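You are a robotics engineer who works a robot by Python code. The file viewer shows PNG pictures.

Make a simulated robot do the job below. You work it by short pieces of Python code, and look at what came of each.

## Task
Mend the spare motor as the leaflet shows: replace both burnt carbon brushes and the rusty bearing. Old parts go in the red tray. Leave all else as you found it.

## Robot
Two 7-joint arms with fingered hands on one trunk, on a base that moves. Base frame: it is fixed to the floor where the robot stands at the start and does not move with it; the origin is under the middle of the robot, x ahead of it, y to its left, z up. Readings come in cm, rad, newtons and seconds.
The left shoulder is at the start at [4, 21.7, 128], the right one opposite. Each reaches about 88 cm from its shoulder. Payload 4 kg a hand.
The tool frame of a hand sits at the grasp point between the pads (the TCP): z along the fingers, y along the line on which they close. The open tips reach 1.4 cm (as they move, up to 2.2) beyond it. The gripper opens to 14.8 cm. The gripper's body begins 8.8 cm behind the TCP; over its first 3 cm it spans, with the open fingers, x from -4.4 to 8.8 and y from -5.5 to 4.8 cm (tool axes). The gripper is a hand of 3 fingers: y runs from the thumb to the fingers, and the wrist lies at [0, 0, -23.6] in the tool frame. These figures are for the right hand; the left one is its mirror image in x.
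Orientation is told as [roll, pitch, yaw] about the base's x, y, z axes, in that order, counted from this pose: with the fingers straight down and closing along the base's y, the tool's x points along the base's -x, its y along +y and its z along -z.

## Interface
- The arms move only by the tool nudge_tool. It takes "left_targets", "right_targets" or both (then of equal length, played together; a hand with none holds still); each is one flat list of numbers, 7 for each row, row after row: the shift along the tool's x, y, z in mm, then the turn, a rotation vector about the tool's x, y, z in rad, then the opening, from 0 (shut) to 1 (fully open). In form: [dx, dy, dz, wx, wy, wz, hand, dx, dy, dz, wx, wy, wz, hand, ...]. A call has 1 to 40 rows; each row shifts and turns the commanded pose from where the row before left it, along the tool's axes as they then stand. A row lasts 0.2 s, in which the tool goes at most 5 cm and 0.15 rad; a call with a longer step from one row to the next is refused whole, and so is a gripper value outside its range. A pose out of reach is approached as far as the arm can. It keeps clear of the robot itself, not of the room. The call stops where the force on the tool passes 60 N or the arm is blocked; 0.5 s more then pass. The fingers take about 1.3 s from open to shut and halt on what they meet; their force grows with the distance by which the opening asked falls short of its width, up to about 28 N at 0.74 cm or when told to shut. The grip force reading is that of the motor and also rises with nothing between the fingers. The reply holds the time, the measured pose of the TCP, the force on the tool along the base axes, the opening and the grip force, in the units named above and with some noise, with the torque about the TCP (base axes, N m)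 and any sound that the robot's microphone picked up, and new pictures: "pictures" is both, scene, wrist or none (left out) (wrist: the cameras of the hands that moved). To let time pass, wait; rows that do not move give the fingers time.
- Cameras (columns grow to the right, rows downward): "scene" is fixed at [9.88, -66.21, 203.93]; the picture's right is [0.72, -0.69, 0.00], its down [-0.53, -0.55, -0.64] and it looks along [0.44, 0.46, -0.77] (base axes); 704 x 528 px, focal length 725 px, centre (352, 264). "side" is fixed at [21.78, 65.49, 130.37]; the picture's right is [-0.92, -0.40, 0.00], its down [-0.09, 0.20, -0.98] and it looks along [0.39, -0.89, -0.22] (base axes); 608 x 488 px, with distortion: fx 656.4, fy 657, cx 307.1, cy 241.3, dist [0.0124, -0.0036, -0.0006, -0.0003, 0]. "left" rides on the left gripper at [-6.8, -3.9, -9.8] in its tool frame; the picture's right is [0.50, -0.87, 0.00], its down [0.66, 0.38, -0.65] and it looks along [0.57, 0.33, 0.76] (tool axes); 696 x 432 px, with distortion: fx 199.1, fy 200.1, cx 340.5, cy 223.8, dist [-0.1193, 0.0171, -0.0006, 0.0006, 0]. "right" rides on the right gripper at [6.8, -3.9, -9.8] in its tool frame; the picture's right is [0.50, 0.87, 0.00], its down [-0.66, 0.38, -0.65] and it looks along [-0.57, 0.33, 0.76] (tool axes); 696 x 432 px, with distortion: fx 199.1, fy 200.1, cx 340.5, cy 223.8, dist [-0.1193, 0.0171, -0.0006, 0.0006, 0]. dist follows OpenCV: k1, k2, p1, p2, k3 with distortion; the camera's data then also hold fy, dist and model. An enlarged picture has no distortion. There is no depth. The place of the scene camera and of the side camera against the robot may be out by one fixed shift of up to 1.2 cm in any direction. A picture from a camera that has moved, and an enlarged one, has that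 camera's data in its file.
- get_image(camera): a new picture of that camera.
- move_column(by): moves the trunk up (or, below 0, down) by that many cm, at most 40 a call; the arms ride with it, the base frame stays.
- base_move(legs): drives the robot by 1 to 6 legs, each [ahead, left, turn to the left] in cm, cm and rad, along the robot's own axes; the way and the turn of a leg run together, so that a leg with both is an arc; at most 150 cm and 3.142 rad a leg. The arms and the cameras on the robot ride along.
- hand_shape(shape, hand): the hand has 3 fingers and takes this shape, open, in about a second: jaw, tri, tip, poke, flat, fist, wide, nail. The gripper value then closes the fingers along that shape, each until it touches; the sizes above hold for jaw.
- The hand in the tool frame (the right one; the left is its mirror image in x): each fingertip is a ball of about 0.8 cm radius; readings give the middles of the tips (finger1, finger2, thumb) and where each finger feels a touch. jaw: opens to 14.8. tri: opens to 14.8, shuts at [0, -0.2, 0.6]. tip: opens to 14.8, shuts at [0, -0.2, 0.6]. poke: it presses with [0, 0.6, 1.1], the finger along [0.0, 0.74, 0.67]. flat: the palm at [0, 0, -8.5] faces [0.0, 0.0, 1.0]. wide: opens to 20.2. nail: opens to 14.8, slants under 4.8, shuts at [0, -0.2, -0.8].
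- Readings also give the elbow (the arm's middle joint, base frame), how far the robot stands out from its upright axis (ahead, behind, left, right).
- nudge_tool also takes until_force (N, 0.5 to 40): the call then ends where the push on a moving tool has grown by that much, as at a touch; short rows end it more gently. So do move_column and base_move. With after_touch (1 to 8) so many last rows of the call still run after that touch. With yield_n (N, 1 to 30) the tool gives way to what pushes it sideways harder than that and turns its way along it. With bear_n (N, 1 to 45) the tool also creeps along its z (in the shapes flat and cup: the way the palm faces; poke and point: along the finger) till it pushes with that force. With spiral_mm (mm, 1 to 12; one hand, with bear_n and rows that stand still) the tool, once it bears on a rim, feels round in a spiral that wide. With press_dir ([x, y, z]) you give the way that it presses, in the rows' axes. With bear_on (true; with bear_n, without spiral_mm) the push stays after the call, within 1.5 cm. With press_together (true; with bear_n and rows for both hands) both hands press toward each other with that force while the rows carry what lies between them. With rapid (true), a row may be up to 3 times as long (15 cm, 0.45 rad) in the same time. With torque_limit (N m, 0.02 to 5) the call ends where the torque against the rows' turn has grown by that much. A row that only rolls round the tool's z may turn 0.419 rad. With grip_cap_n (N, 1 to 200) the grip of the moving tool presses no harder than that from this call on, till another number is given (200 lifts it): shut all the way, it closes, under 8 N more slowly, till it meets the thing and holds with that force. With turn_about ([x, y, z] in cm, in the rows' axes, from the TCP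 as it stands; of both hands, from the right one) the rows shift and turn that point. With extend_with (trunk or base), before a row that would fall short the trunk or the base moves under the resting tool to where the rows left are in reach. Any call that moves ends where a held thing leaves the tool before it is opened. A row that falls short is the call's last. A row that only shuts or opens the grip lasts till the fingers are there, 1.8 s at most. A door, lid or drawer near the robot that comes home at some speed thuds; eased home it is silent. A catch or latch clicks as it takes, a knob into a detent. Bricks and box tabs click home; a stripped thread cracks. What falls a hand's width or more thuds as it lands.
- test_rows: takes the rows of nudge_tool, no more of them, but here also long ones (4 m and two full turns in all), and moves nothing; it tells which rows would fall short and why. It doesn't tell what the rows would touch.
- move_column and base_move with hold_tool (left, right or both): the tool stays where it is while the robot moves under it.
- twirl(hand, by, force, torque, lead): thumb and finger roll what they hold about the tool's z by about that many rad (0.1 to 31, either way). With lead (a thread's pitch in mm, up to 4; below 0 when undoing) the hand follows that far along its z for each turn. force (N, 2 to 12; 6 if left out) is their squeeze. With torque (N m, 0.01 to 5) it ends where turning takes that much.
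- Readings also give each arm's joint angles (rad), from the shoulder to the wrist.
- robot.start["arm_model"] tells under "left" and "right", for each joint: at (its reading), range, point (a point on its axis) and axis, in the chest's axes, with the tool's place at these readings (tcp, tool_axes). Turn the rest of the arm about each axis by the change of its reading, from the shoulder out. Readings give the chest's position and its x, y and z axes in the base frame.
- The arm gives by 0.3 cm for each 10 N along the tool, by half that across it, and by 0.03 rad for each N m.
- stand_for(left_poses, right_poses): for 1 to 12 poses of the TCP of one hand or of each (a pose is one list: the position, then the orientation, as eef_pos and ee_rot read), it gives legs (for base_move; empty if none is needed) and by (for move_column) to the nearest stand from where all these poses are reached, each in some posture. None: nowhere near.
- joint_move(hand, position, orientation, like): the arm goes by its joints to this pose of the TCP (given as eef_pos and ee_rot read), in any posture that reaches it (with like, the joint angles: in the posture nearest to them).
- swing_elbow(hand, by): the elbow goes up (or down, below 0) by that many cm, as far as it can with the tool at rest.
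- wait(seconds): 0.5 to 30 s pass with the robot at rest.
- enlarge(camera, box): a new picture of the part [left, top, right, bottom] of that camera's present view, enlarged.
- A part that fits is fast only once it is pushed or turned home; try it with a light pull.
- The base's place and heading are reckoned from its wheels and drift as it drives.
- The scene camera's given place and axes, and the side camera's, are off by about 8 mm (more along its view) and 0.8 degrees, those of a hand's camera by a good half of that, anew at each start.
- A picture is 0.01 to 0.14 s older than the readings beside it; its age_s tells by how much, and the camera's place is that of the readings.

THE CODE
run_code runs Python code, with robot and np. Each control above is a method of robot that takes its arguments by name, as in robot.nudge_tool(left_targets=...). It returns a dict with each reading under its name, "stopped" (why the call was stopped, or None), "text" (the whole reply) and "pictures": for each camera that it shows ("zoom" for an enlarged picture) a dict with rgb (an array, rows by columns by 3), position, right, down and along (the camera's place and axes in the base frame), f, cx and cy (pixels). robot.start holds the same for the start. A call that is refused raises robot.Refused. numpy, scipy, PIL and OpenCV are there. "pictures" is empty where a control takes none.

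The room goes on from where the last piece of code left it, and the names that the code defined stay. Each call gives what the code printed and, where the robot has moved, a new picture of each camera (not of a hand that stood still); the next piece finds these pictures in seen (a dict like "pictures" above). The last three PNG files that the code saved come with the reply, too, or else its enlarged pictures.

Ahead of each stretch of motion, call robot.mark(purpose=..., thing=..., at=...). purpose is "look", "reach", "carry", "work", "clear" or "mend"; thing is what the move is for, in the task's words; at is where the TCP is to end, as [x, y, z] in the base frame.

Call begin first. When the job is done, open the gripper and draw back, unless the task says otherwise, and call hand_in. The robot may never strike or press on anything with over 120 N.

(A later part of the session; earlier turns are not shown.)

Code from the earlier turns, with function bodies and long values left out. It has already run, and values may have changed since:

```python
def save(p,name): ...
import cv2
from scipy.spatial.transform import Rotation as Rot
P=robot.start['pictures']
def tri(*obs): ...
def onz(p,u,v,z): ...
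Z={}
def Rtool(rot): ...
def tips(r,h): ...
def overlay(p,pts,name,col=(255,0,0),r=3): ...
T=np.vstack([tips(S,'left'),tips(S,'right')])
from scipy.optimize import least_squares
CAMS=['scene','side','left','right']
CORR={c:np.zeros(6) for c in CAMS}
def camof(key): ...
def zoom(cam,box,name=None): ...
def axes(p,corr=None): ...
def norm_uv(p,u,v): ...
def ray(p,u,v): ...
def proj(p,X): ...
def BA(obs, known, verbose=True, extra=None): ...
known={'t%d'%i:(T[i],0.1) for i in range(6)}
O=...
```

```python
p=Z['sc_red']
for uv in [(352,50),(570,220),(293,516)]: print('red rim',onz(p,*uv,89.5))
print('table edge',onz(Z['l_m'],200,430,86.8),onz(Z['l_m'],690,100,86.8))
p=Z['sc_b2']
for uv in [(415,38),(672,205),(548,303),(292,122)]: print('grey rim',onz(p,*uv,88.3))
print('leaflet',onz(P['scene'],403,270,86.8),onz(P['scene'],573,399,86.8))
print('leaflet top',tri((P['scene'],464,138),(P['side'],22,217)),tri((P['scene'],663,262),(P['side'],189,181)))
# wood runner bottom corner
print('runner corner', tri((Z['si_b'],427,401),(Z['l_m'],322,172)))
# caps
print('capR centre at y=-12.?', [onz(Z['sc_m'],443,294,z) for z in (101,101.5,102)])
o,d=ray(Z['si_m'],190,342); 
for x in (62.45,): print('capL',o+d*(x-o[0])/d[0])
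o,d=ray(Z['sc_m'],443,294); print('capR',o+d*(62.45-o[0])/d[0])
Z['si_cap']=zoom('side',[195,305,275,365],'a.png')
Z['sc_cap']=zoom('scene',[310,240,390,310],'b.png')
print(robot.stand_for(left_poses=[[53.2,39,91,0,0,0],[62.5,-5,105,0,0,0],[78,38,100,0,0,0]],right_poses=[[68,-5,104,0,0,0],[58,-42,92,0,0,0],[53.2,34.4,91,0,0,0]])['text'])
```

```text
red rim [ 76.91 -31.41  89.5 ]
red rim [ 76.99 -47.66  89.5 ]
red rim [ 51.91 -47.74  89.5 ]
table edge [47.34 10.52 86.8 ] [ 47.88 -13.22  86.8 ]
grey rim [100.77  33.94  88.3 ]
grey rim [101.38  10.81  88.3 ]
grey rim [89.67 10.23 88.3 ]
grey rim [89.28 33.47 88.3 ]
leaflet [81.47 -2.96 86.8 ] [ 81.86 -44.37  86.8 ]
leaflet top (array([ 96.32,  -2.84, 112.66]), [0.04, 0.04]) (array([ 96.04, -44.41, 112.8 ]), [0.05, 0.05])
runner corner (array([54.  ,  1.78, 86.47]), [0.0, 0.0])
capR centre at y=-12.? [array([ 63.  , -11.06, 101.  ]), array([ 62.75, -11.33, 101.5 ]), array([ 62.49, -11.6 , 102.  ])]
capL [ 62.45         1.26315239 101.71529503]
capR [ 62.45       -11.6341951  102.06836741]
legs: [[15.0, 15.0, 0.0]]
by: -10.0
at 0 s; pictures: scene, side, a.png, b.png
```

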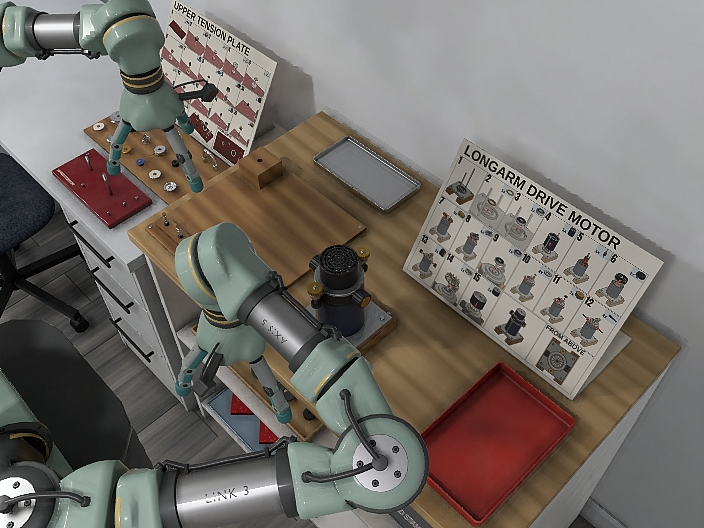

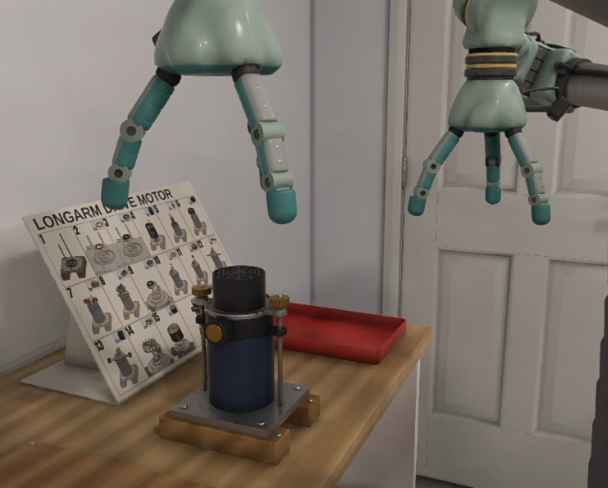

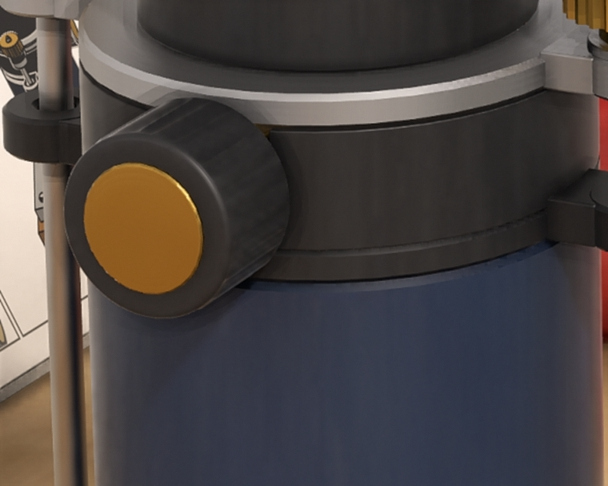

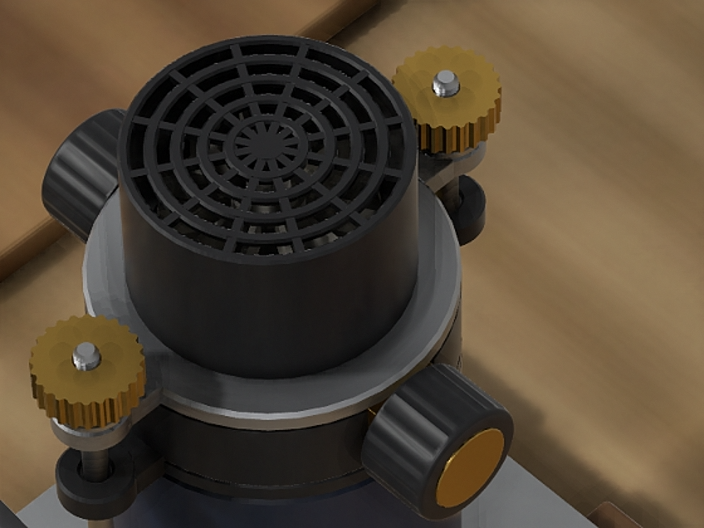

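```python
AM=robot.start['arm_model']
def fk(h,q,full=False):
    m=AM[h]; R=np.eye(3); t=np.zeros(3); pts=[];axs=[]
    for i in range(7):
        a=np.array(m['axis'][i]); a=a/np.linalg.norm(a); p=np.array(m['point'][i])
        pts.append(R@p+t); axs.append(R@a)
        Ri=Rot.from_rotvec(a*(q[i]-m['at'][i])).as_matrix()
        t=R@(p-Ri@p)+t; R=R@Ri
    tcp=R@np.array(m['tcp'])+t; Rt=R@np.array(m['tool_axes']).T
    return (tcp,Rt,np.array(pts),np.array(axs)) if full else (tcp,Rt)
def ik(h,pos,R,chest,q0,it=150):
    rg=np.array(AM[h]['range']); q=np.array(q0,float); tgt=np.array(pos)-np.array(chest)
    for k in range(it):
        p,Rt,pts,axs=fk(h,q,True)
        e=np.concatenate([(tgt-p)/30,Rot.from_matrix(R@Rt.T).as_rotvec()])
        J=np.vstack([np.cross(axs,p-pts).T/30,axs.T])
        Jp=J.T@np.linalg.inv(J@J.T+1e-3*np.eye(6))
        mid=rg.mean(1); g=-((q-mid)/(rg[:,1]-mid))**5*0.15
        dq=Jp@e+(np.eye(7)-Jp@J)@g*(k<it-20)
        dq*=min(1,0.25/max(abs(dq).max(),1e-9))
        q=np.clip(q+dq,rg[:,0]+.02,rg[:,1]-.02)
    p,Rt,pts,_=fk(h,q,True)
    return q,np.linalg.norm(tgt-p),np.linalg.norm(Rot.from_matrix(R@Rt.T).as_rotvec()),pts+np.array(chest)
def Rdown(yaw): return Rtool([0,0,yaw])
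def Rz_(zdir,ydir):
    z=np.array(zdir,float);z/=np.linalg.norm(z);y=np.array(ydir,float);y-=z*(y@z);y/=np.linalg.norm(y)
    return np.stack([np.cross(y,z),y,z],1)
np.set_printoptions(precision=2,suppress=True,linewidth=160)
tests=[('right','cover',[62.5,-5,107],Rdown(0)),('right','cover90',[62.5,-5,107],Rdown(1.05)),('right','farnut',[68,-5,105],Rdown(0.5)),('right','high',[62.5,-5,122],Rdown(0.5)),
('right','brR',[53.3,34.4,92],Rdown(1.05)),('right','brg',[57,18,88],Rdown(1.05)),('right','tray',[60,-39,89],Rdown(0)),
('right','capR thumb down',[62.5,-11,102],Rz_([0,1,0],[0,0,1])),('right','capR thumb up',[62.5,-11,102],Rz_([0,1,0],[0,0,-1])),
('right','capR thumb near',[62.5,-11,102],Rz_([0,1,0],[1,0,0])),('right','capR thumb far',[62.5,-11,102],Rz_([0,1,0],[-1,0,0])),
('left','cover',[62.5,-5,107],Rdown(0)),('left','brL',[53.2,39,92],Rdown(0)),('left','stand',[78,38,103],Rdown(0)),
('left','capL thumb down',[62.5,1,102],Rz_([0,-1,0],[0,0,1])),('left','capL thumb up',[62.5,1,102],Rz_([0,-1,0],[0,0,-1])),
('left','capL thumb near',[62.5,1,102],Rz_([0,-1,0],[1,0,0])),('left','capL thumb far',[62.5,1,102],Rz_([0,-1,0],[-1,0,0])),
('left','tray',[55,-35,90],Rz_([0.2,-.6,-.8],[0,0,1]))]
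for chest in ([14.5,5,122],):
  for h,n,p,R in tests:
    q,e,er,pts=ik(h,p,R,chest,AM[h]['at']); print(h,n,q,round(e,2),round(er,3),'elbow',pts[3])
```

```text
right cover [ 1.87  0.46 -1.74  1.73 -1.87  1.81  2.24] 0.0 0.0 elbow [ 50.57 -30.23 131.79]
right cover90 [ 1.91  0.45 -1.8   1.73 -1.82  1.75  1.2 ] 0.0 0.0 elbow [ 50.32 -30.03 132.87]
right farnut [ 1.84  0.38 -1.82  1.48 -1.85  1.76  1.58] 0.0 0.0 elbow [ 51.78 -27.62 130.9 ]
right high [ 2.19  0.39 -1.8   1.49 -1.67  2.02  1.45] 0.0 0.0 elbow [ 46.7  -27.74 141.92]
right brR [ 1.45 -0.38 -1.68  0.86 -2.16  1.77  1.43] 13.3 0.213 elbow [ 50.48  -0.29 118.09]
right brg [ 1.51 -0.14 -1.86  1.4  -2.03  1.53  1.63] 0.0 0.0 elbow [ 53.59  -8.61 119.34]
right tray [ 1.41  1.17 -1.66  1.65 -2.13  1.6   1.59] 0.0 0.0 elbow [ 34.8  -49.07 119.17]
right capR thumb down [ 0.68  0.85 -0.76  1.47 -0.94  1.4   1.17] 0.0 0.0 elbow [ 35.83 -42.71 103.54]
right capR thumb up [ 1.44  0.93 -2.07  1.47 -2.45 -1.31  1.26] 0.0 0.0 elbow [ 41.59 -44.32 117.76]
right capR thumb near [ 1.22  0.97 -1.69  1.47 -0.27  1.27  2.3 ] 0.0 0.0 elbow [ 39.52 -45.11 113.88]
right capR thumb far [ 0.69  0.86 -0.79  1.47 -0.91  1.39 -0.41] 0.0 0.0 elbow [ 35.91 -42.91 103.91]
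left cover [ 1.88 -0.07 -1.77  1.29 -1.75  1.75 -0.8 ] 0.0 0.0 elbow [ 52.56  21.03 132.72]
left brL [ 1.49  1.18 -1.71  2.1  -2.21  1.69 -1.15] 0.0 0.0 elbow [ 34.58  59.26 120.45]
left stand [ 1.75  0.53 -1.87  0.84 -1.9   1.84 -1.88] 0.0 0.0 elbow [ 50.47  42.75 127.13]
left capL thumb down [ 1.41  0.59 -2.01  1.63 -2.34 -0.78 -2.27] 0.0 0.0 elbow [ 49.22  44.76 116.04]
left capL thumb up [ 0.71  0.5  -0.84  1.63 -1.18  0.96 -1.54] 0.0 0.0 elbow [41.12 42.16 98.33]
left capL thumb near [ 0.57  0.35 -0.54  1.63 -1.54  1.22 -2.98] 0.0 0.064 elbow [39.07 37.67 94.26]
left capL thumb far [ 0.75  0.53 -0.92  1.63 -1.08  0.9  -0.01] 0.0 0.0 elbow [41.69 43.04 99.51]
left tray [ 1.35 -0.38 -1.81  1.05 -2.21  0.87 -2.86] 9.18 0.123 elbow [ 49.8   10.35 114.23]
at 0 s; pictures: none, as the robot has not moved
```

```python
def best(h,p,zd,chest,n=6):
    out=[]
    z=np.array(zd,float);z/=np.linalg.norm(z)
    y0=np.cross(z,[1,0,0]);y0/=np.linalg.norm(y0)
    for a in np.arange(n)*2*np.pi/n:
        R=Rz_(z,Rot.from_rotvec(z*a).apply(y0))
        q,e,er,pts=ik(h,p,R,chest,AM[h]['at'],80)
        out.append((round(e+30*er,1),round(a,2),q,pts[3],pts[5]))
    return sorted(out,key=lambda t:t[0])[0]
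for dy in (0,-6,-12,-18):
    for zd in ([0,-1,-1],[0.3,-1,-1],[0,-.6,-1]):
        print(dy,zd,best('left',[56,-35,89.5],zd,[15,dy,124]))
for dy in (10,14,18,22):
    print(dy,best('right',[53.3,34.4,92],[0,0,-1],[15,dy,122]))
```

```text
0 [0, -1, -1] (np.float64(0.0), np.float64(1.05), array([ 1.15, -0.28, -1.62,  1.13, -2.03,  0.81,  1.68]), array([ 49.71,   8.6 , 110.14]), array([ 55.99, -18.34, 106.16]))
0 [0.3, -1, -1] (np.float64(0.0), np.float64(0.0), array([ 1.43, -0.36, -2.07,  1.3 , -2.45,  0.52, -2.49]), array([ 51.2 ,   6.27, 118.32]), array([ 51.11, -18.71, 105.8 ]))
0 [0, -0.6, -1] (np.float64(4.5), np.float64(1.05), array([ 1.25, -0.38, -1.66,  0.96, -2.02,  1.07,  1.61]), array([ 49.55,   5.28, 113.75]), array([ 57.76, -21.03, 109.13]))
-6 [0, -1, -1] (np.float64(0.0), np.float64(0.0), array([ 1.67, -0.34, -2.4 ,  1.38, -2.18, -0.05, -2.18]), array([ 52.18,   1.42, 125.55]), array([ 55.99, -18.35, 106.17]))
-6 [0.3, -1, -1] (np.float64(0.0), np.float64(0.0), array([ 1.42, -0.18, -2.02,  1.53, -2.62,  0.61, -2.46]), array([ 53.34,   6.45, 117.74]), array([ 51.11, -18.71, 105.8 ]))
-6 [0, -0.6, -1] (np.float64(0.0), np.float64(1.05), array([ 1.28, -0.23, -1.68,  1.26, -2.08,  1.06,  1.75]), array([ 51.79,   4.43, 113.87]), array([ 55.99, -22.88, 109.7 ]))
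-12 [0, -1, -1] (np.float64(0.0), np.float64(0.0), array([ 1.63, -0.13, -2.3 ,  1.57, -2.22,  0.08, -2.4 ]), array([ 54.41,   2.66, 124.53]), array([ 55.99, -18.35, 106.17]))
-12 [0.3, -1, -1] (np.float64(0.0), np.float64(0.0), array([ 1.4 , -0.  , -1.99,  1.72, -2.72,  0.67, -2.49]), array([ 54.26,   6.73, 116.92]), array([ 51.11, -18.71, 105.8 ]))
-12 [0, -0.6, -1] (np.float64(0.0), np.float64(1.05), array([ 1.27, -0.05, -1.66,  1.49, -2.15,  1.09,  1.8 ]), array([ 53.09,   4.69, 113.25]), array([ 55.99, -22.88, 109.7 ]))
-18 [0, -1, -1] (np.float64(0.0), np.float64(0.0), array([ 1.62,  0.05, -2.27,  1.72, -2.3 ,  0.13, -2.46]), array([ 55.08,   3.07, 124.09]), array([ 55.99, -18.35, 106.17]))
-18 [0.3, -1, -1] (np.float64(0.0), np.float64(0.0), array([ 1.38,  0.17, -1.98,  1.87, -2.76,  0.69, -2.55]), array([ 54.08,   7.03, 116.26]), array([ 51.11, -18.71, 105.8 ]))
-18 [0, -0.6, -1] (np.float64(0.0), np.float64(1.05), array([ 1.25,  0.11, -1.63,  1.66, -2.2 ,  1.13,  1.79]), array([ 53.17,   4.79, 112.47]), array([ 55.99, -22.88, 109.7 ]))
10 (np.float64(5.6), np.float64(3.14), array([ 1.46, -0.38, -1.68,  1.11, -2.18,  1.78,  2.58]), array([ 51.01,   4.71, 118.33]), array([ 56.  ,  32.03, 115.29]))
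14 (np.float64(0.0), np.float64(1.05), array([ 1.58, -0.34, -1.81,  1.3 , -1.97,  1.6 ,  0.63]), array([ 51.94,   7.18, 121.69]), array([ 53.3 ,  34.4 , 115.57]))
18 (np.float64(0.0), np.float64(1.05), array([ 1.6 , -0.23, -1.83,  1.47, -1.97,  1.56,  0.7 ]), array([ 53.39,   7.35, 122.51]), array([ 53.3 ,  34.4 , 115.57]))
22 (np.float64(0.0), np.float64(1.05), array([ 1.62, -0.12, -1.84,  1.62, -1.98,  1.53,  0.75]), array([ 54.36,   7.54, 123.16]), array([ 53.3 ,  34.4 , 115.57]))
at 0 s; pictures: none, as the robot has not moved
```

```python
from scipy.spatial.transform import Slerp
LAST=dict(robot.start)
def upd(r):
    global LAST
    LAST=r
    for k,p in r.get('pictures',{}).items(): p['cam']=k
    return r
def pose(h,r=None):
    r=r or LAST; return np.array(r[h+'_eef_pos'],float),Rtool(r[h+'_ee_rot'])
def eul(R): return Rot.from_matrix(R@np.diag([-1.,1,-1])).as_euler('xyz')
GRIP={'left':1.0,'right':1.0}
def st(r=None,hs=('left','right')):
    r=r or LAST
    print('t',r['time_s'],'stopped:',r.get('stopped'), *[l for l in r['text'].split('\n') if not any(l.startswith(k) for k in ('left_','right_','time_s','trunk travel','robot x','stands out','chest '))])
    for h in hs:
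        print(' ',h,r[h+'_eef_pos'],r[h+'_ee_rot'],'F',r[h+'_contact_force'],'M',r[h+'_moment'],'w',r[h+'_gripper_width'],'g',r[h+'_grasp_force'],'q',r[h+'_joint angles'])
        for k in r:
            if k.startswith(h) and ('touch' in k or 'mean' in k): print('    ',k,r[k])
def plan(h,wps,v=3.5,w=0.13,blend=3.0,start=None,n=None,acc=1.2):
    """wps: list of (pos,R or None,opening or None). returns rows (n x 7)"""
    p0,R0=start or pose(h); Ps=[p0];Rs=[R0];Gs=[GRIP[h]]
    for p,R,g in wps:
        Ps.append(Ps[-1] if p is None else np.array(p,float)); Rs.append(Rs[-1] if R is None else R); Gs.append(Gs[-1] if g is None else g)
    Ps=np.array(Ps); Rr=Rot.from_matrix(np.array(Rs))
    L=[max(np.linalg.norm(Ps[i+1]-Ps[i])/v,(Rr[i].inv()*Rr[i+1]).magnitude()/w,abs(Gs[i+1]-Gs[i])*6,1e-3) for i in range(len(Ps)-1)]
    s=np.concatenate([[0],np.cumsum(L)]); tot=s[-1]
    N=n or max(1,int(np.ceil(tot+acc)))
    # trapezoid in time
    a=min(0.45,max(1e-3,(N-tot)/N)); t=np.arange(1,N+1)/N; vm=1/(1-a)
    u=np.where(t<a,vm*t*t/(2*a),np.where(t>1-a,1-vm*(1-t)**2/(2*a),vm*(t-a/2)))*tot
    sl=Slerp(s,Rr)
    def lin(x): return np.array([np.interp(x,s,Ps[:,k]) for k in range(3)])
    def P_(x):
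        for i in range(1,len(s)-1):
            l0=np.linalg.norm(Ps[i]-Ps[i-1]); l1=np.linalg.norm(Ps[i+1]-Ps[i])
            if l0<1e-6 or l1<1e-6: continue
            b=min(blend,l0*.45,l1*.45); b0=b/l0*L[i-1]; b1=b/l1*L[i]
            if b>0 and s[i]-b0<x<s[i]+b1:
                k=(x-s[i]+b0)/(b0+b1); return (1-k)**2*lin(s[i]-b0)+2*k*(1-k)*Ps[i]+k*k*lin(s[i]+b1)
        return lin(x)
    rows=[];p,R=p0,R0
    for x in u:
        x=min(x,tot); pn=P_(x); Rn=sl([x])[0].as_matrix()
        rows.append(np.concatenate([R.T@(pn-p)*10,Rot.from_matrix(R.T@Rn).as_rotvec(),[np.clip(np.interp(x,s,Gs),0,1)]])); p,R=pn,Rn
    return np.array(rows)
def flat(rows): return [round(float(x),5) for x in np.ravel(rows)]
def run(h,rows,**kw):
    rows=np.array(rows,float).reshape(-1,7)
    for i in range(0,len(rows),40):
        r=upd(robot.nudge_tool(**{h+'_targets':flat(rows[i:i+40])},**kw)); GRIP[h]=float(rows[i:i+40][-1,6])
        if r['stopped']: break
    return r
def run2(rl,rr,**kw):
    n=max(len(rl),len(rr)); pad=lambda a:np.vstack([a]+[[0,0,0,0,0,0,a[-1,6]]]*(n-len(a)))
    rl,rr=pad(rl),pad(rr)
    for i in range(0,n,40):
        r=upd(robot.nudge_tool(left_targets=flat(rl[i:i+40]),right_targets=flat(rr[i:i+40]),**kw)); GRIP['left']=rl[i:i+40][-1,6];GRIP['right']=rr[i:i+40][-1,6]
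        if r['stopped']: break
    return r
def go(h,wps,v=3.5,w=0.13,blend=3.0,**kw): return run(h,plan(h,wps,v,w,blend),**kw)
def test(h,rows): print(robot.test_rows(**{h+'_targets':flat(rows)})['text'])
def mark(purpose,thing,at): robot.mark(purpose=purpose,thing=thing,at=[round(float(a),1) for a in at])
def pic(cam):
    r=robot.get_image(camera=cam); p=r['pictures'][cam]; p['cam']=cam; return p
def zat(cam,X,half,name=None,p=None):
    """enlarge round world point X; half = half width in px of the plain picture"""
    p=p or pic(cam); u,v=proj(p,X)[0]; H,W=p['rgb'].shape[:2]; hh=half*H/W
    u=np.clip(u,half,W-half); v=np.clip(v,hh,H-hh)
    return zoom(cam,[round(u-half),round(v-hh),round(u+half),round(v+hh)],name)
mark('reach','fan cover of the motor',[61.8,10.8,122.4])
r=upd(robot.base_move(legs=[[13,-10,0]])); print(r['text'])
```

```text
time_s: 2.5
left_eef_pos: [61.72, 10.58, 122.49]
left_ee_rot: [-0.002, 0.001, 0.0]
left_contact_force: [-0.3, -1.2, 0.0]
left_moment: [0.0, 0.01, 0.01]
left_gripper_width: 14.79
left_grasp_force: 0.0
left_shape: jaw
left_fingertips: [[-7.12, 4.11, 0.62], [7.16, 4.14, 0.59], [0.04, -8.22, 0.57]]
left_joint angles: [2.009, 0.686, -1.644, 1.681, -1.958, 2.152, -1.306]
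left_elbow: [44.42, 32.25, 140.84]
right_eef_pos: [47.33, -26.93, 116.61]
right_ee_rot: [0.002, 0.001, -0.003]
right_contact_force: [-0.5, -0.4, 0.4]
right_moment: [0.04, -0.01, 0.02]
right_gripper_width: 14.8
right_grasp_force: 0.1
right_shape: jaw
right_fingertips: [[7.15, 4.12, 0.6], [-7.15, 4.11, 0.6], [-0.05, -8.21, 0.6]]
right_joint angles: [1.689, 0.719, -1.23, 2.3, -2.049, 2.286, 2.382]
right_elbow: [46.04, -54.0, 132.3]
trunk travel left (down, up): [-45.0, 5.6]
robot x, y, heading: [13.02, -9.73, -0.002]
stands out: [58.2, 27.6, 49.4, 50.8]
chest position: [13.54, -10.19, 127.96]
chest axes: [[1.0, -0.0017, -0.0039], [0.0017, 1.0, -0.0004], [0.0039, 0.0004, 1.0]]
at 2 s; pictures: scene, right, left, side
```

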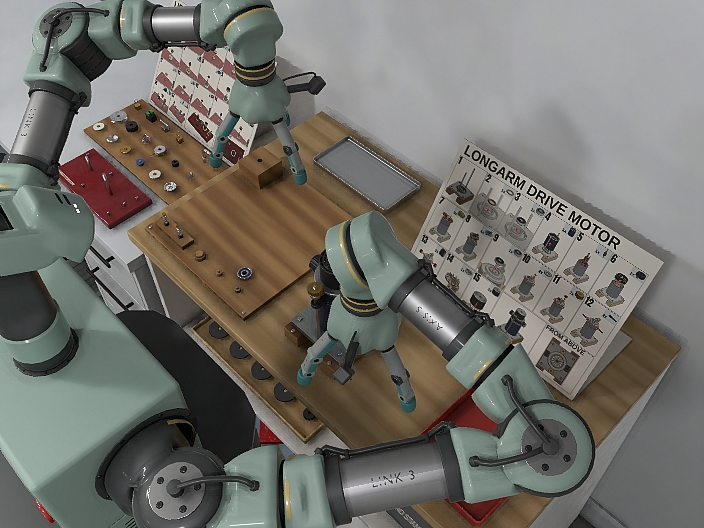

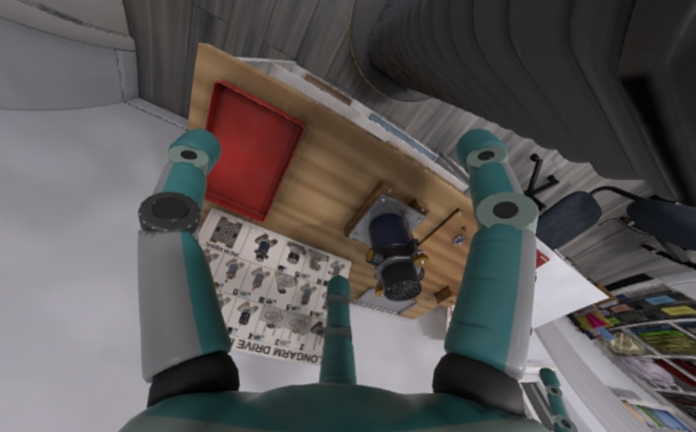

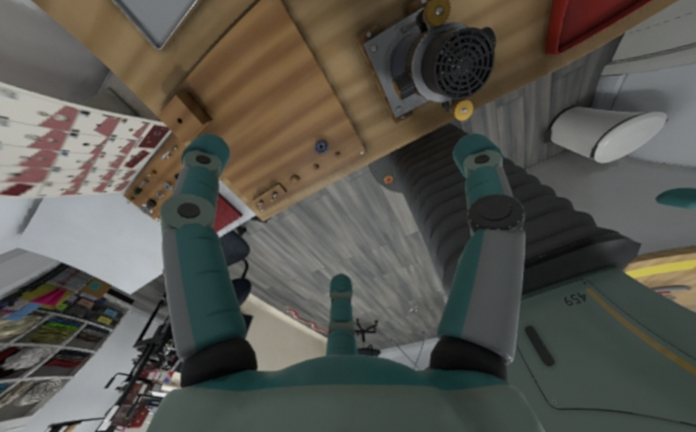

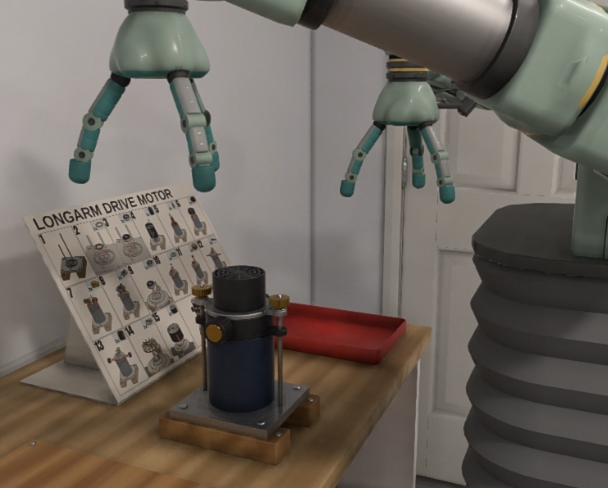

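```python
S1=LAST
Z['l_1m']=zoom('left',[350,0,550,125],'a.png')
Z['r_1m']=zoom('right',[310,185,500,305],'b.png')
Z['l_1b']=zoom('left',[235,125,385,220],'c.png')
```

```text
at 2 s; pictures: a.png, b.png, c.png
```

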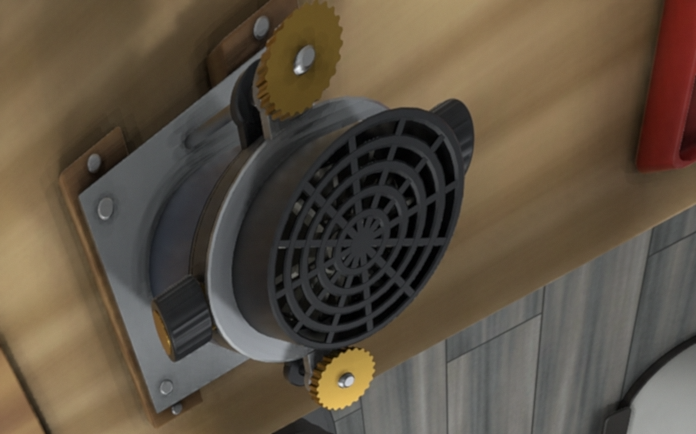

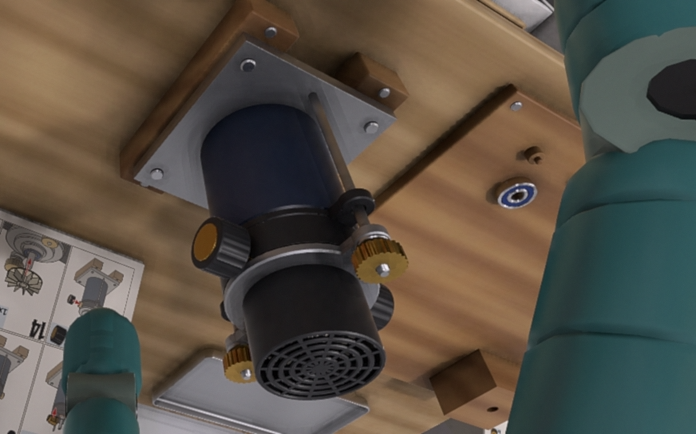

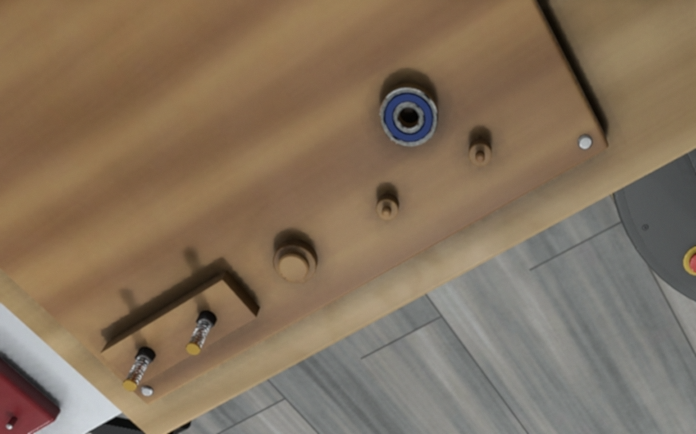

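```python
T1=np.vstack([tips(S1,'left'),tips(S1,'right')])
Z['sc_1b']=zoom('scene',[150,215,280,315],'a.png')
Z['si_1tl']=zoom('side',[55,110,235,210]); overlay(Z['si_1tl'],T1,'b.png')
Z['sc_1tl']=zoom('scene',[195,110,315,200]); overlay(Z['sc_1tl'],T1,'c.png')
```

```text
at 2 s; pictures: a.png, b.png, c.png
```

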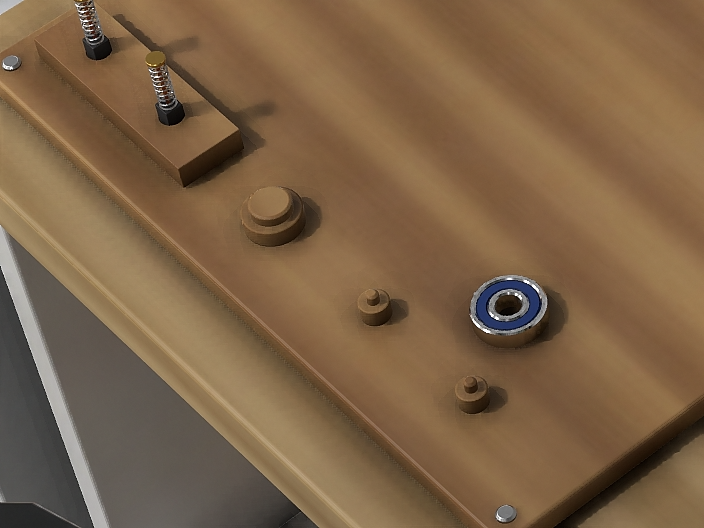

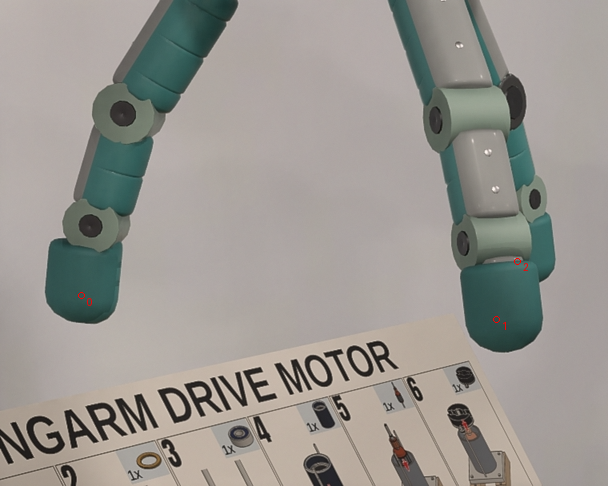

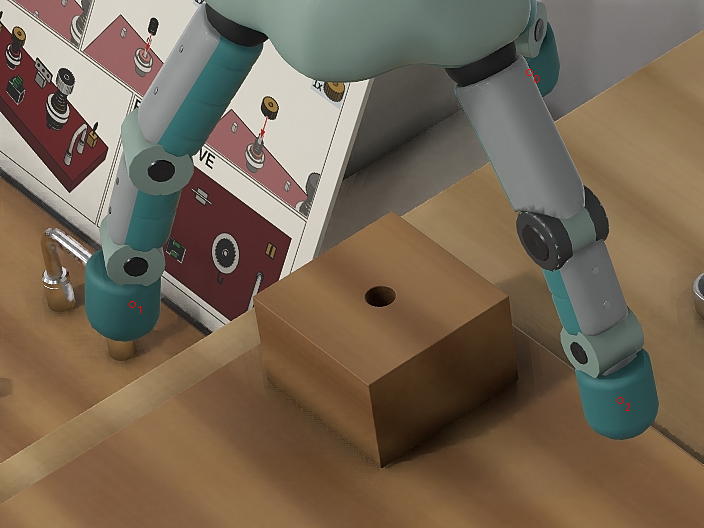

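```python
EP=1
for k in Z: Z[k]['cam']=camof(k); Z[k].setdefault('ep',1 if k.split('_')[1].startswith('1') else 0)
for k in P: P[k]['ep']=0
EPO={0:np.zeros(4),1:np.zeros(4)}   # older epoch -> present frame (dx,dy,dz,dth about (62,-5))
PIV=np.array([62.,-5,0])
def epT(e):
    R=Rot.from_rotvec([0,0,e[3]]).as_matrix(); return R,PIV-R@PIV+e[:3]
def axes0(p):
    M=np.stack([p['right'],p['down'],p['along']],1).astype(float); U,_,Vt=np.linalg.svd(M); return np.array(p['position'],float),U@Vt
def axes(p,corr=None):
    o,M=axes0(p); c=(corr or CORR)[p['cam']]
    o,M=o+M@c[:3], M@Rot.from_rotvec(c[3:]).as_matrix()
    if p['cam'] in('left','right') and p.get('ep',EP)!=EP:
        R,t=epT(EPO[p['ep']]); o,M=R@o+t,R@M
    return o,M
_z=zoom
def zoom(cam,box,name=None):
    p=_z(cam,box,name); p['ep']=EP; return p
def BA(obs,known,verbose=True,extra=None,only=None):
    names=sorted({o[0] for o in obs}); X0=[]
    for n in names:
        if n in known: X0.append(known[n][0])
        else: X0.append(tri(*[(o[1],o[2],o[3]) for o in obs if o[0]==n])[0])
    nu=np.array([norm_uv(o[1],o[2],o[3]) for o in obs]); base=[axes0(o[1]) for o in obs]
    o0=np.array([b[0] for b in base]); M0=np.array([b[1] for b in base])
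    sg={'scene':[.8,.8,1.8,.012,.012,.012],'side':[.8,.8,1.5,.012,.012,.012],'left':[.3,.3,.5,.006,.006,.006],'right':[.3,.3,.5,.006,.006,.006]}
    ix={n:i for i,n in enumerate(names)}; eps=[e for e in EPO if e!=EP]; k0=24+4*len(eps)
    ci=np.array([CAMS.index(o[1]['cam']) for o in obs]); pi=np.array([ix[o[0]] for o in obs]); wt=np.array([o[1]['f']/o[4] for o in obs])
    ei=np.array([eps.index(o[1]['ep']) if (o[1]['cam'] in('left','right') and o[1].get('ep',EP)!=EP) else len(eps) for o in obs])
    def f(x):
        C=x[:24].reshape(4,6); X=x[k0:].reshape(-1,3); E=np.vstack([x[24:k0].reshape(-1,4),np.zeros((1,4))])
        ET=[epT(e) for e in E]; ER=np.array([a for a,b in ET]); Et=np.array([b for a,b in ET])
        RC=Rot.from_rotvec(C[:,3:]).as_matrix()
        Y=np.einsum('ni,nij->nj',X[pi]-Et[ei],ER[ei])
        q=np.einsum('ni,nij->nj',np.einsum('ni,nij->nj',Y-o0,M0)-C[ci,:3],RC[ci])
        r=list(((q[:,:2]/q[:,2:]-nu)*wt[:,None]).ravel())
        for i,c in enumerate(CAMS): r.extend(C[i]/sg[c])
        for e in E[:-1]: r.extend(e/[.5,.5,.03,.006])
        for n in known:
            if n in ix:
                K=np.array(known[n][0]); e=known[n][2] if len(known[n])>2 else 0
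                if e!=EP: R,t=ET[eps.index(e)]; K=R@K+t
                r.extend((X[ix[n]]-K)/known[n][1])
        if extra: r.extend(extra({n:X[ix[n]] for n in names}))
        return np.array(r)
    x0=np.concatenate([np.concatenate([CORR[c] for c in CAMS])]+[EPO[e] for e in eps]+[np.ravel(X0)])
    s=least_squares(f,x0,loss='soft_l1',x_scale='jac')
    for i,c in enumerate(CAMS): CORR[c]=s.x[6*i:6*i+6]
    for i,e in enumerate(eps): EPO[e]=s.x[24+4*i:28+4*i]
    X={n:s.x[k0:].reshape(-1,3)[ix[n]] for n in names}
    if verbose:
        r=f(s.x)
        for c in CAMS: print(c,CORR[c][:3].round(2),(CORR[c][3:]*1000).round(1))
        print({e:(EPO[e]*[1,1,1,1000]).round(2) for e in eps})
        for n in names:
            if only is None or n in only: print(n,X[n].round(2),' '.join('%s(%.0f,%.0f)'%(o[1]['cam'][:2],*(r[2*i:2*i+2]*o[4])) for i,o in enumerate(obs) if o[0]==n))
    return X
for i in range(6): known['u%d'%i]=(T1[i],0.1,1)
a,b,c,d=Z['l_1m'],Z['r_1m'],Z['l_1b'],Z['sc_1b']
O+=[('u0',Z['si_1tl'],82,296,4),('u1',Z['si_1tl'],503,322,4),('u1',Z['sc_1tl'],123,308,5),('u2',Z['sc_1tl'],620,407,5),
('cover',a,362,243,2),('cover',b,319,367,2),('rodN',a,347,380,2),('rodN',b,384,271,2),('rodF',a,307,58,3),('rodF',b,247,375,2),
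('plFL',a,105,209,2),('plFL',Z['si_b'],112,201,2),('plNL',a,166,387,2),('plNL',b,372,128,2),('plNR',b,248,66,2),('plFR',b,156,175,2),
('wNL',b,385,93,2),('wNR',b,271,33,2),('wNL',a,177,409,2),
('bNR',b,516,106,2),('bNR',c,585,143,2),('bNR',d,506,512,2),('bNL',c,147,391,2),('bNL',d,11,62,2),
('brg',b,517,195,2),('brg',c,408,118,2),('brg',d,508,304,2),('hole',b,493,409,2),('hole',Z['sc_1tl'],380,296,2),
('brR',c,193,349,2),('brR',d,155,58,2),('brL',c,130,386,2),('peg3',c,292,266,2),('peg3',d,270,203,2),('peg2',c,386,212,2),('peg2',d,373,293,2),('peg1',c,480,159,2),('peg1',d,471,381,2),
('capR',b,205,241,2),('capR',Z['sc_m'],443,294,2),('capL',Z['si_m'],190,342,2),('capL',a,161,326,3)]
O=[o for o in O if not(o[1] is Z['l_b'] and o[0] in('brR','brL'))]
X=BA(O,known)
```

```text
scene [-0.32  0.33  2.9 ] [ -1.7 -16.3   8.7]
side [-0.29  0.21  0.72] [-7.6 -0.8 -0.1]
left [ 0.13  0.   -0.23] [ 3.1  0.7 -2.9]
right [0.05 0.2  0.54] [7.9 3.5 3.7]
{0: array([ 0.01, -0.16, -0.01, -5.31])}
bFR [83.02 11.05 87.58] sc(0,-0) si(0,0)
bNL [50.89 42.38 87.88] le(0,-0) sc(-0,0) le(-0,0) sc(0,-0)
bNR [51.29 10.68 87.74] ri(-1,-1) le(0,1) le(0,0) ri(-1,-1) ri(1,1) le(-0,-1) sc(-0,-1)
brL [53.42 39.36 92.35] sc(0,0) le(-0,0)
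brR [53.48 34.47 92.23] sc(-0,0) ri(-0,0) le(-0,0) sc(0,-0)
brg [57.18 17.82 88.44] le(-1,0) ri(-1,-2) ri(1,1) le(1,-0) sc(0,-0)
capL [ 62.53   1.11 101.59] si(-1,0) le(3,1)
capR [ 62.66 -11.44 101.43] ri(-0,-0) sc(-0,-0)
cover [ 62.48  -5.16 107.61] sc(1,0) si(1,0) ri(7,1) le(-0,-1) ri(0,1)
hole [78.21 38.13 92.04] sc(0,-0) le(0,0) ri(0,-1) ri(1,0) sc(1,0)
peg1 [53.68 15.69 88.72] le(1,-1) ri(0,1) le(-0,-1) sc(-2,1)
peg2 [53.66 21.61 88.77] le(0,-1) ri(0,1) le(-0,0) sc(-1,1)
peg3 [53.59 28.07 88.81] le(-0,1) ri(-1,-2) le(0,1) sc(0,-1)
plFL [67.91  0.41 90.63] le(0,0) si(-0,0)
plFR [ 67.95 -10.45  90.71] sc(0,0) ri(-0,-0) ri(1,1)
plNL [56.78  0.25 90.68] si(0,-0) ri(0,-1) ri(0,-1) le(-1,-1) le(0,1) ri(-0,1)
plNR [ 56.87 -10.52  90.61] si(-0,-0) ri(0,-1) ri(0,0)
rodF [ 68.11  -5.08 105.22] sc(0,0) si(-0,0) le(0,1) ri(-0,1)
rodN [ 56.79  -5.2  105.24] sc(-0,1) si(-1,0) le(1,1) ri(-1,1)
t0 [ 56.12  24.81 121.75] si(0,0) sc(-1,4)
t1 [ 41.77  24.92 121.8 ] si(-0,0) sc(5,2)
t2 [ 48.9   12.46 121.78] sc(-3,-1)
t3 [ 27.33 -12.57 115.92] si(0,1) sc(4,2)
t4 [ 41.69 -12.71 115.87] si(3,0)
t5 [ 34.45 -25.03 115.84] si(-1,0) sc(-1,-2)
u0 [ 68.84  14.7  121.84] si(0,-1)
u1 [ 54.5   14.71 121.87] si(-1,-1) sc(2,-0)
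u2 [ 61.69   2.29 121.89] sc(-4,-6)
wNL [54.58 -0.16 89.38] si(0,-1) ri(0,-1) le(-1,-0) ri(-1,0) le(-0,0)
wNR [ 54.68 -10.06  89.36] si(0,0) ri(-0,-0) ri(0,1)
at 2 s; pictures: none, as the robot has not moved
```

```python
AX=np.array([62.46,-5.15])
pts=[onz(Z['sc_m'],*uv,107.6) for uv in [(238,107),(412,107),(324,42),(324,176)]]
print([round(float(np.linalg.norm(p[:2]-AX)),2) for p in pts])
RR=Rz_([0,1,0],[1,0,0])
rl=plan('left',[([AX[0],AX[1],112.5],Rdown(0),0.62)],n=19)
Rm=Slerp([0,1],Rot.from_matrix(np.array([pose('right')[1],RR])))([0.75])[0].as_matrix()
rr=plan('right',[([59,-26,104],Rm,0.4),([62.6,-19,101.5],RR,0.33)],blend=6)
print(len(rl),len(rr))
print(robot.test_rows(left_targets=flat(rl))['text']); print(robot.test_rows(right_targets=flat(rr))['text'])
```

```text
[3.31, 3.39, 3.33, 3.4]
19 18
every row is in reach
left fingertips at the last pose, as now bent (base frame): [[69.4, -1.1, 111.9], [55.2, -1.1, 111.9], [62.3, -13.4, 111.9]]
every row is in reach
right fingertips at the last pose, as now bent (base frame): [[66.6, -18.5, 108.6], [66.6, -18.5, 94.4], [54.3, -18.5, 101.5]]
at 2 s; pictures: scene, side
```

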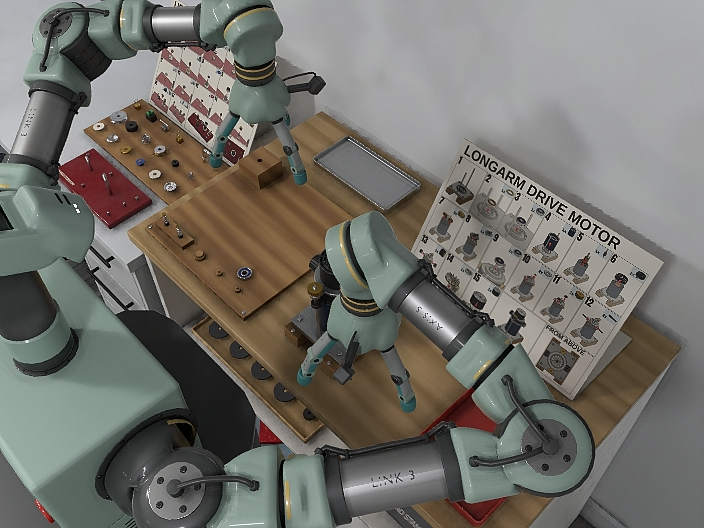

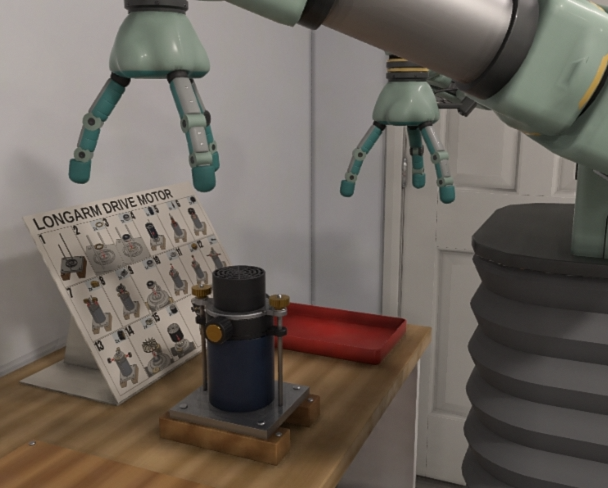

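```python
mark('reach','fan cover (left hand) and right brush cap (right hand)',[AX[0],AX[1],112.5])
r=upd(robot.hand_shape(shape='tip',hand='right')); 
rl=plan('left',[([AX[0],AX[1],112.5],Rdown(0),0.62)],n=18)
rr=plan('right',[([59,-26,104],Rm,0.4),([62.6,-19,101.5],RR,0.33)],blend=6)
r=run2(rl,rr); st(); print(r['left_fingertips'],r['right_fingertips'],r['left_elbow'],r['right_elbow'])
```

```text
t 8.3 stopped: None left joints allow a turn about the tool's z of: [2.094, -4.363] right joints allow a turn about the tool's z of: [1.396, -5.76]
  left [62.17, -5.29, 112.73] [0.0, 0.001, 0.0] F [0.1, -0.2, 0.0] M [-0.02, -0.01, -0.02] w 9.26 g 0.0 q [1.768, 0.347, -1.583, 1.656, -2.026, 1.963, -0.902]
  right [62.49, -19.12, 101.65] [-0.286, 1.568, -1.861] F [0.1, -0.1, 0.1] M [0.03, 0.01, 0.0] w 4.85 g 0.1 q [0.562, 0.609, -0.628, 1.415, -1.199, 1.386, 2.786]
[[-4.65, 2.7, 0.59], [4.68, 2.7, 0.65], [0.01, -5.42, 0.54]] [[2.8, 1.6, 0.58], [-2.74, 1.62, 0.58], [-0.12, -3.17, 0.6]] [51.53, 21.05, 134.81] [35.49, -51.59, 103.12]
at 8 s; pictures: scene, right, left, side
```

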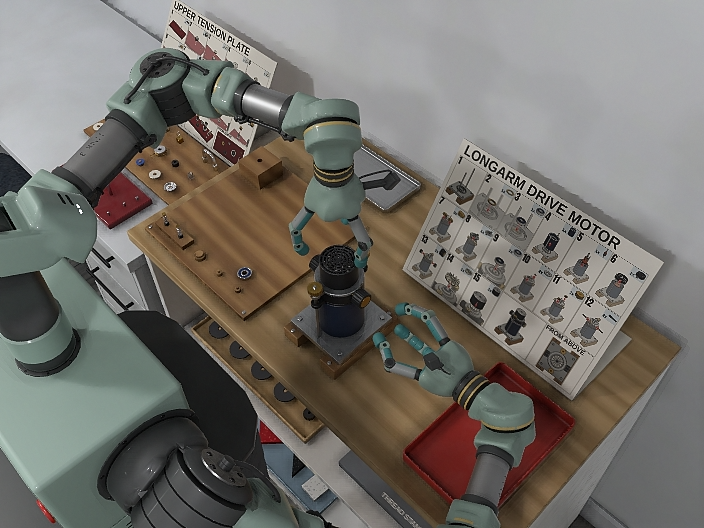

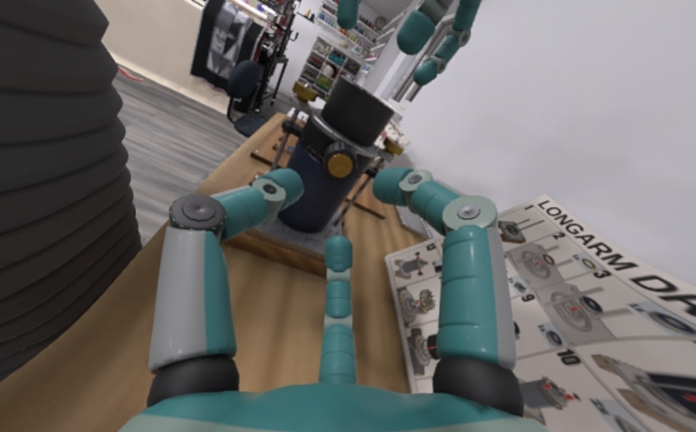

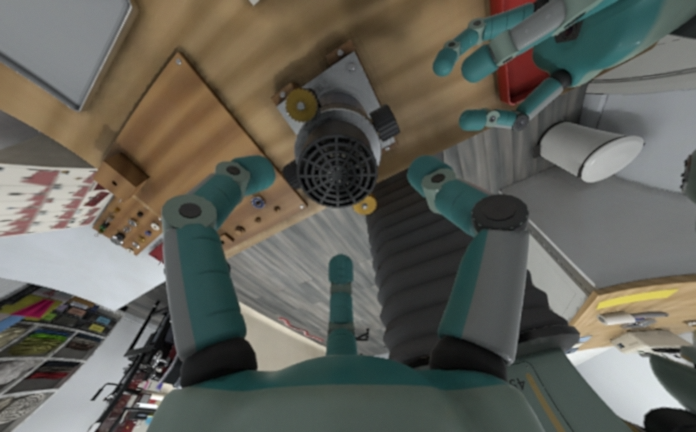

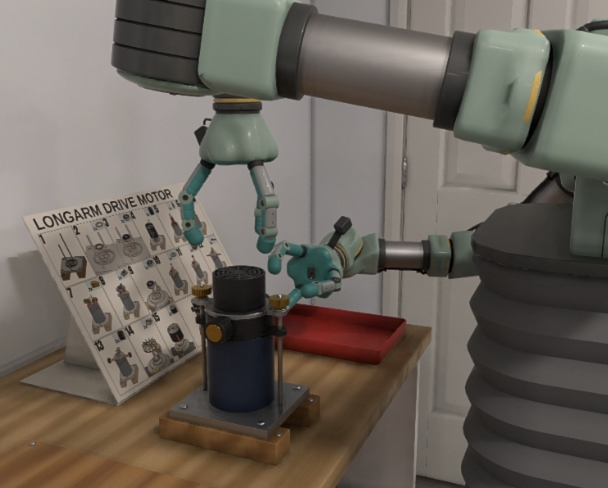

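```python
S2=LAST
Z['l_2m']=zoom('left',[240,45,440,225],'a.png')
Z['r_2m']=zoom('right',[260,70,430,190],'b.png')
Z['sc_2m']=zoom('scene',[275,290,405,385],'c.png')
```

```text
at 8 s; pictures: a.png, b.png, c.png
```

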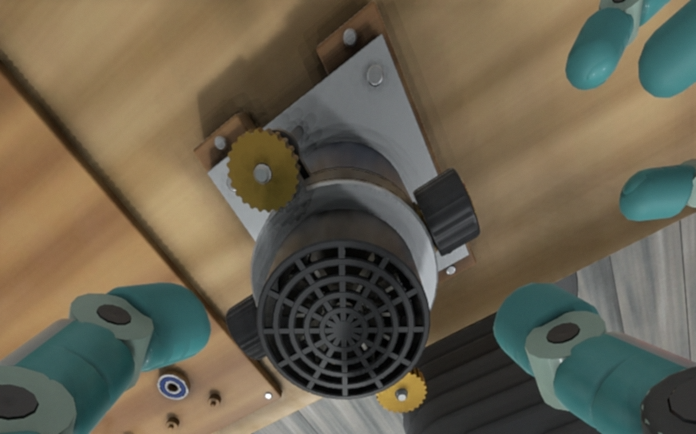

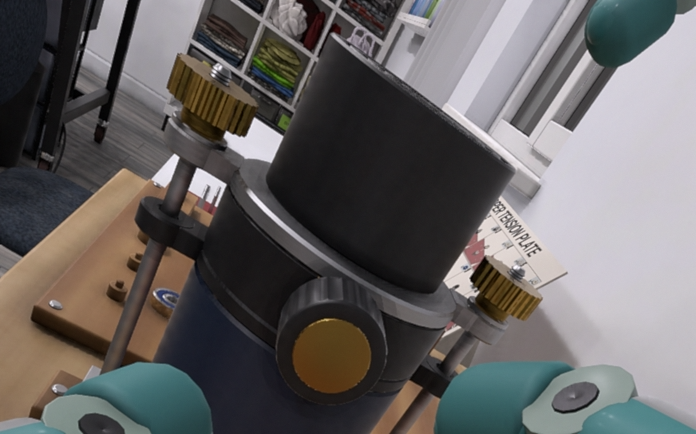

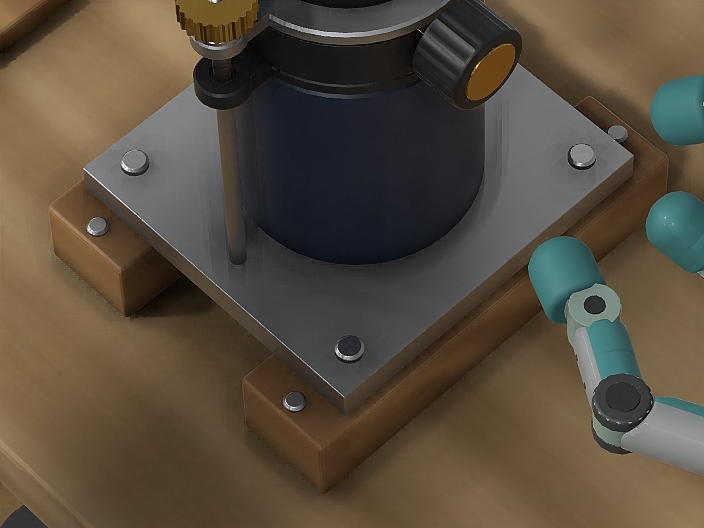

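```python
a,b,c=Z['l_2m'],Z['r_2m'],Z['sc_2m']
O+=[('cover',a,343,329,2),('rodF',a,263,173,2),('rodN',a,402,397,2),('plFR',a,375,74,2),('wNR',a,451,270,2),('bNR',a,268,396,2),('brg',a,173,385,2),
('wFR',a,350,37,2),('wFR',c,617,132,2),('wFR',Z['l_1m'],262,27,2),('wFL',a,220,143,2),('wFL',Z['l_1m'],94,162,2),
('rodN',b,222,70,2.5),('rodF',b,518,269,2),('capR',b,332,356,2),('bNR',b,56,304,2),
('plNL',c,134,160,2),('plNR',c,349,346,2),('plFR',c,582,154,2),('wNL',c,97,225,2),('wNR',c,294,400,2),('capR',c,492,71,2)]
X=BA(O,known,only=['cover','rodF','rodN','capR','capL','plFR','plNL','plNR','plFL','brg','bNR','brR','brL','wNR'])
```

```text
scene [-0.6   0.09  2.19] [ -3.8 -13.4   6.6]
side [-0.09  0.24  0.43] [-7.4 -2.9  0. ]
left [-0.18  0.22 -0.25] [8.9 5.5 0. ]
right [0.01 0.28 0.42] [11.   0.7  1. ]
{0: array([-0.1 , -0.12, -0.02, -5.48])}
bNR [51.28 10.66 87.47] ri(-1,-1) le(-0,0) le(0,-0) ri(-1,-1) ri(1,1) le(1,-1) sc(-0,-1) le(-1,0) ri(0,-0)
brL [53.43 39.54 92.01] sc(0,0) le(-0,0)
brR [53.5  34.64 91.89] sc(-0,0) ri(-0,1) le(0,-0) sc(-0,-0)
brg [57.23 17.88 88.1 ] le(-1,0) ri(-1,-2) ri(1,1) le(1,-1) sc(0,0) le(-1,3)
capL [ 62.54   1.12 101.52] si(-1,0) le(4,1)
capR [ 62.61 -11.65 101.55] ri(-0,1) sc(0,0) ri(0,0) sc(-1,0)
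cover [ 62.5   -5.18 107.55] sc(-0,0) si(0,1) ri(7,0) le(1,-1) ri(1,1) le(-0,-0)
plFL [68.01  0.36 90.47] le(1,0) si(-0,0)
plFR [ 68.14 -10.56  90.46] sc(1,0) ri(-0,-1) ri(1,1) le(-1,3) sc(1,-0)
plNL [56.81  0.15 90.51] si(0,-0) ri(-0,-1) ri(-0,-1) le(-1,0) le(1,0) ri(-0,1) sc(0,-1)
plNR [ 56.92 -10.63  90.47] si(-1,-0) ri(0,-0) ri(0,0) sc(-0,0)
rodF [ 68.19  -5.14 105.16] sc(1,1) si(-1,0) le(2,-0) ri(-0,1) le(-1,2) ri(-1,0)
rodN [ 56.77  -5.25 105.19] sc(-1,1) si(-0,-0) le(2,1) ri(0,0) le(-1,-1) ri(0,0)
wNR [ 54.71 -10.25  89.17] si(1,-0) ri(-1,-1) ri(-1,-0) le(-2,1) sc(0,-1)
at 8 s; pictures: none, as the robot has not moved
```

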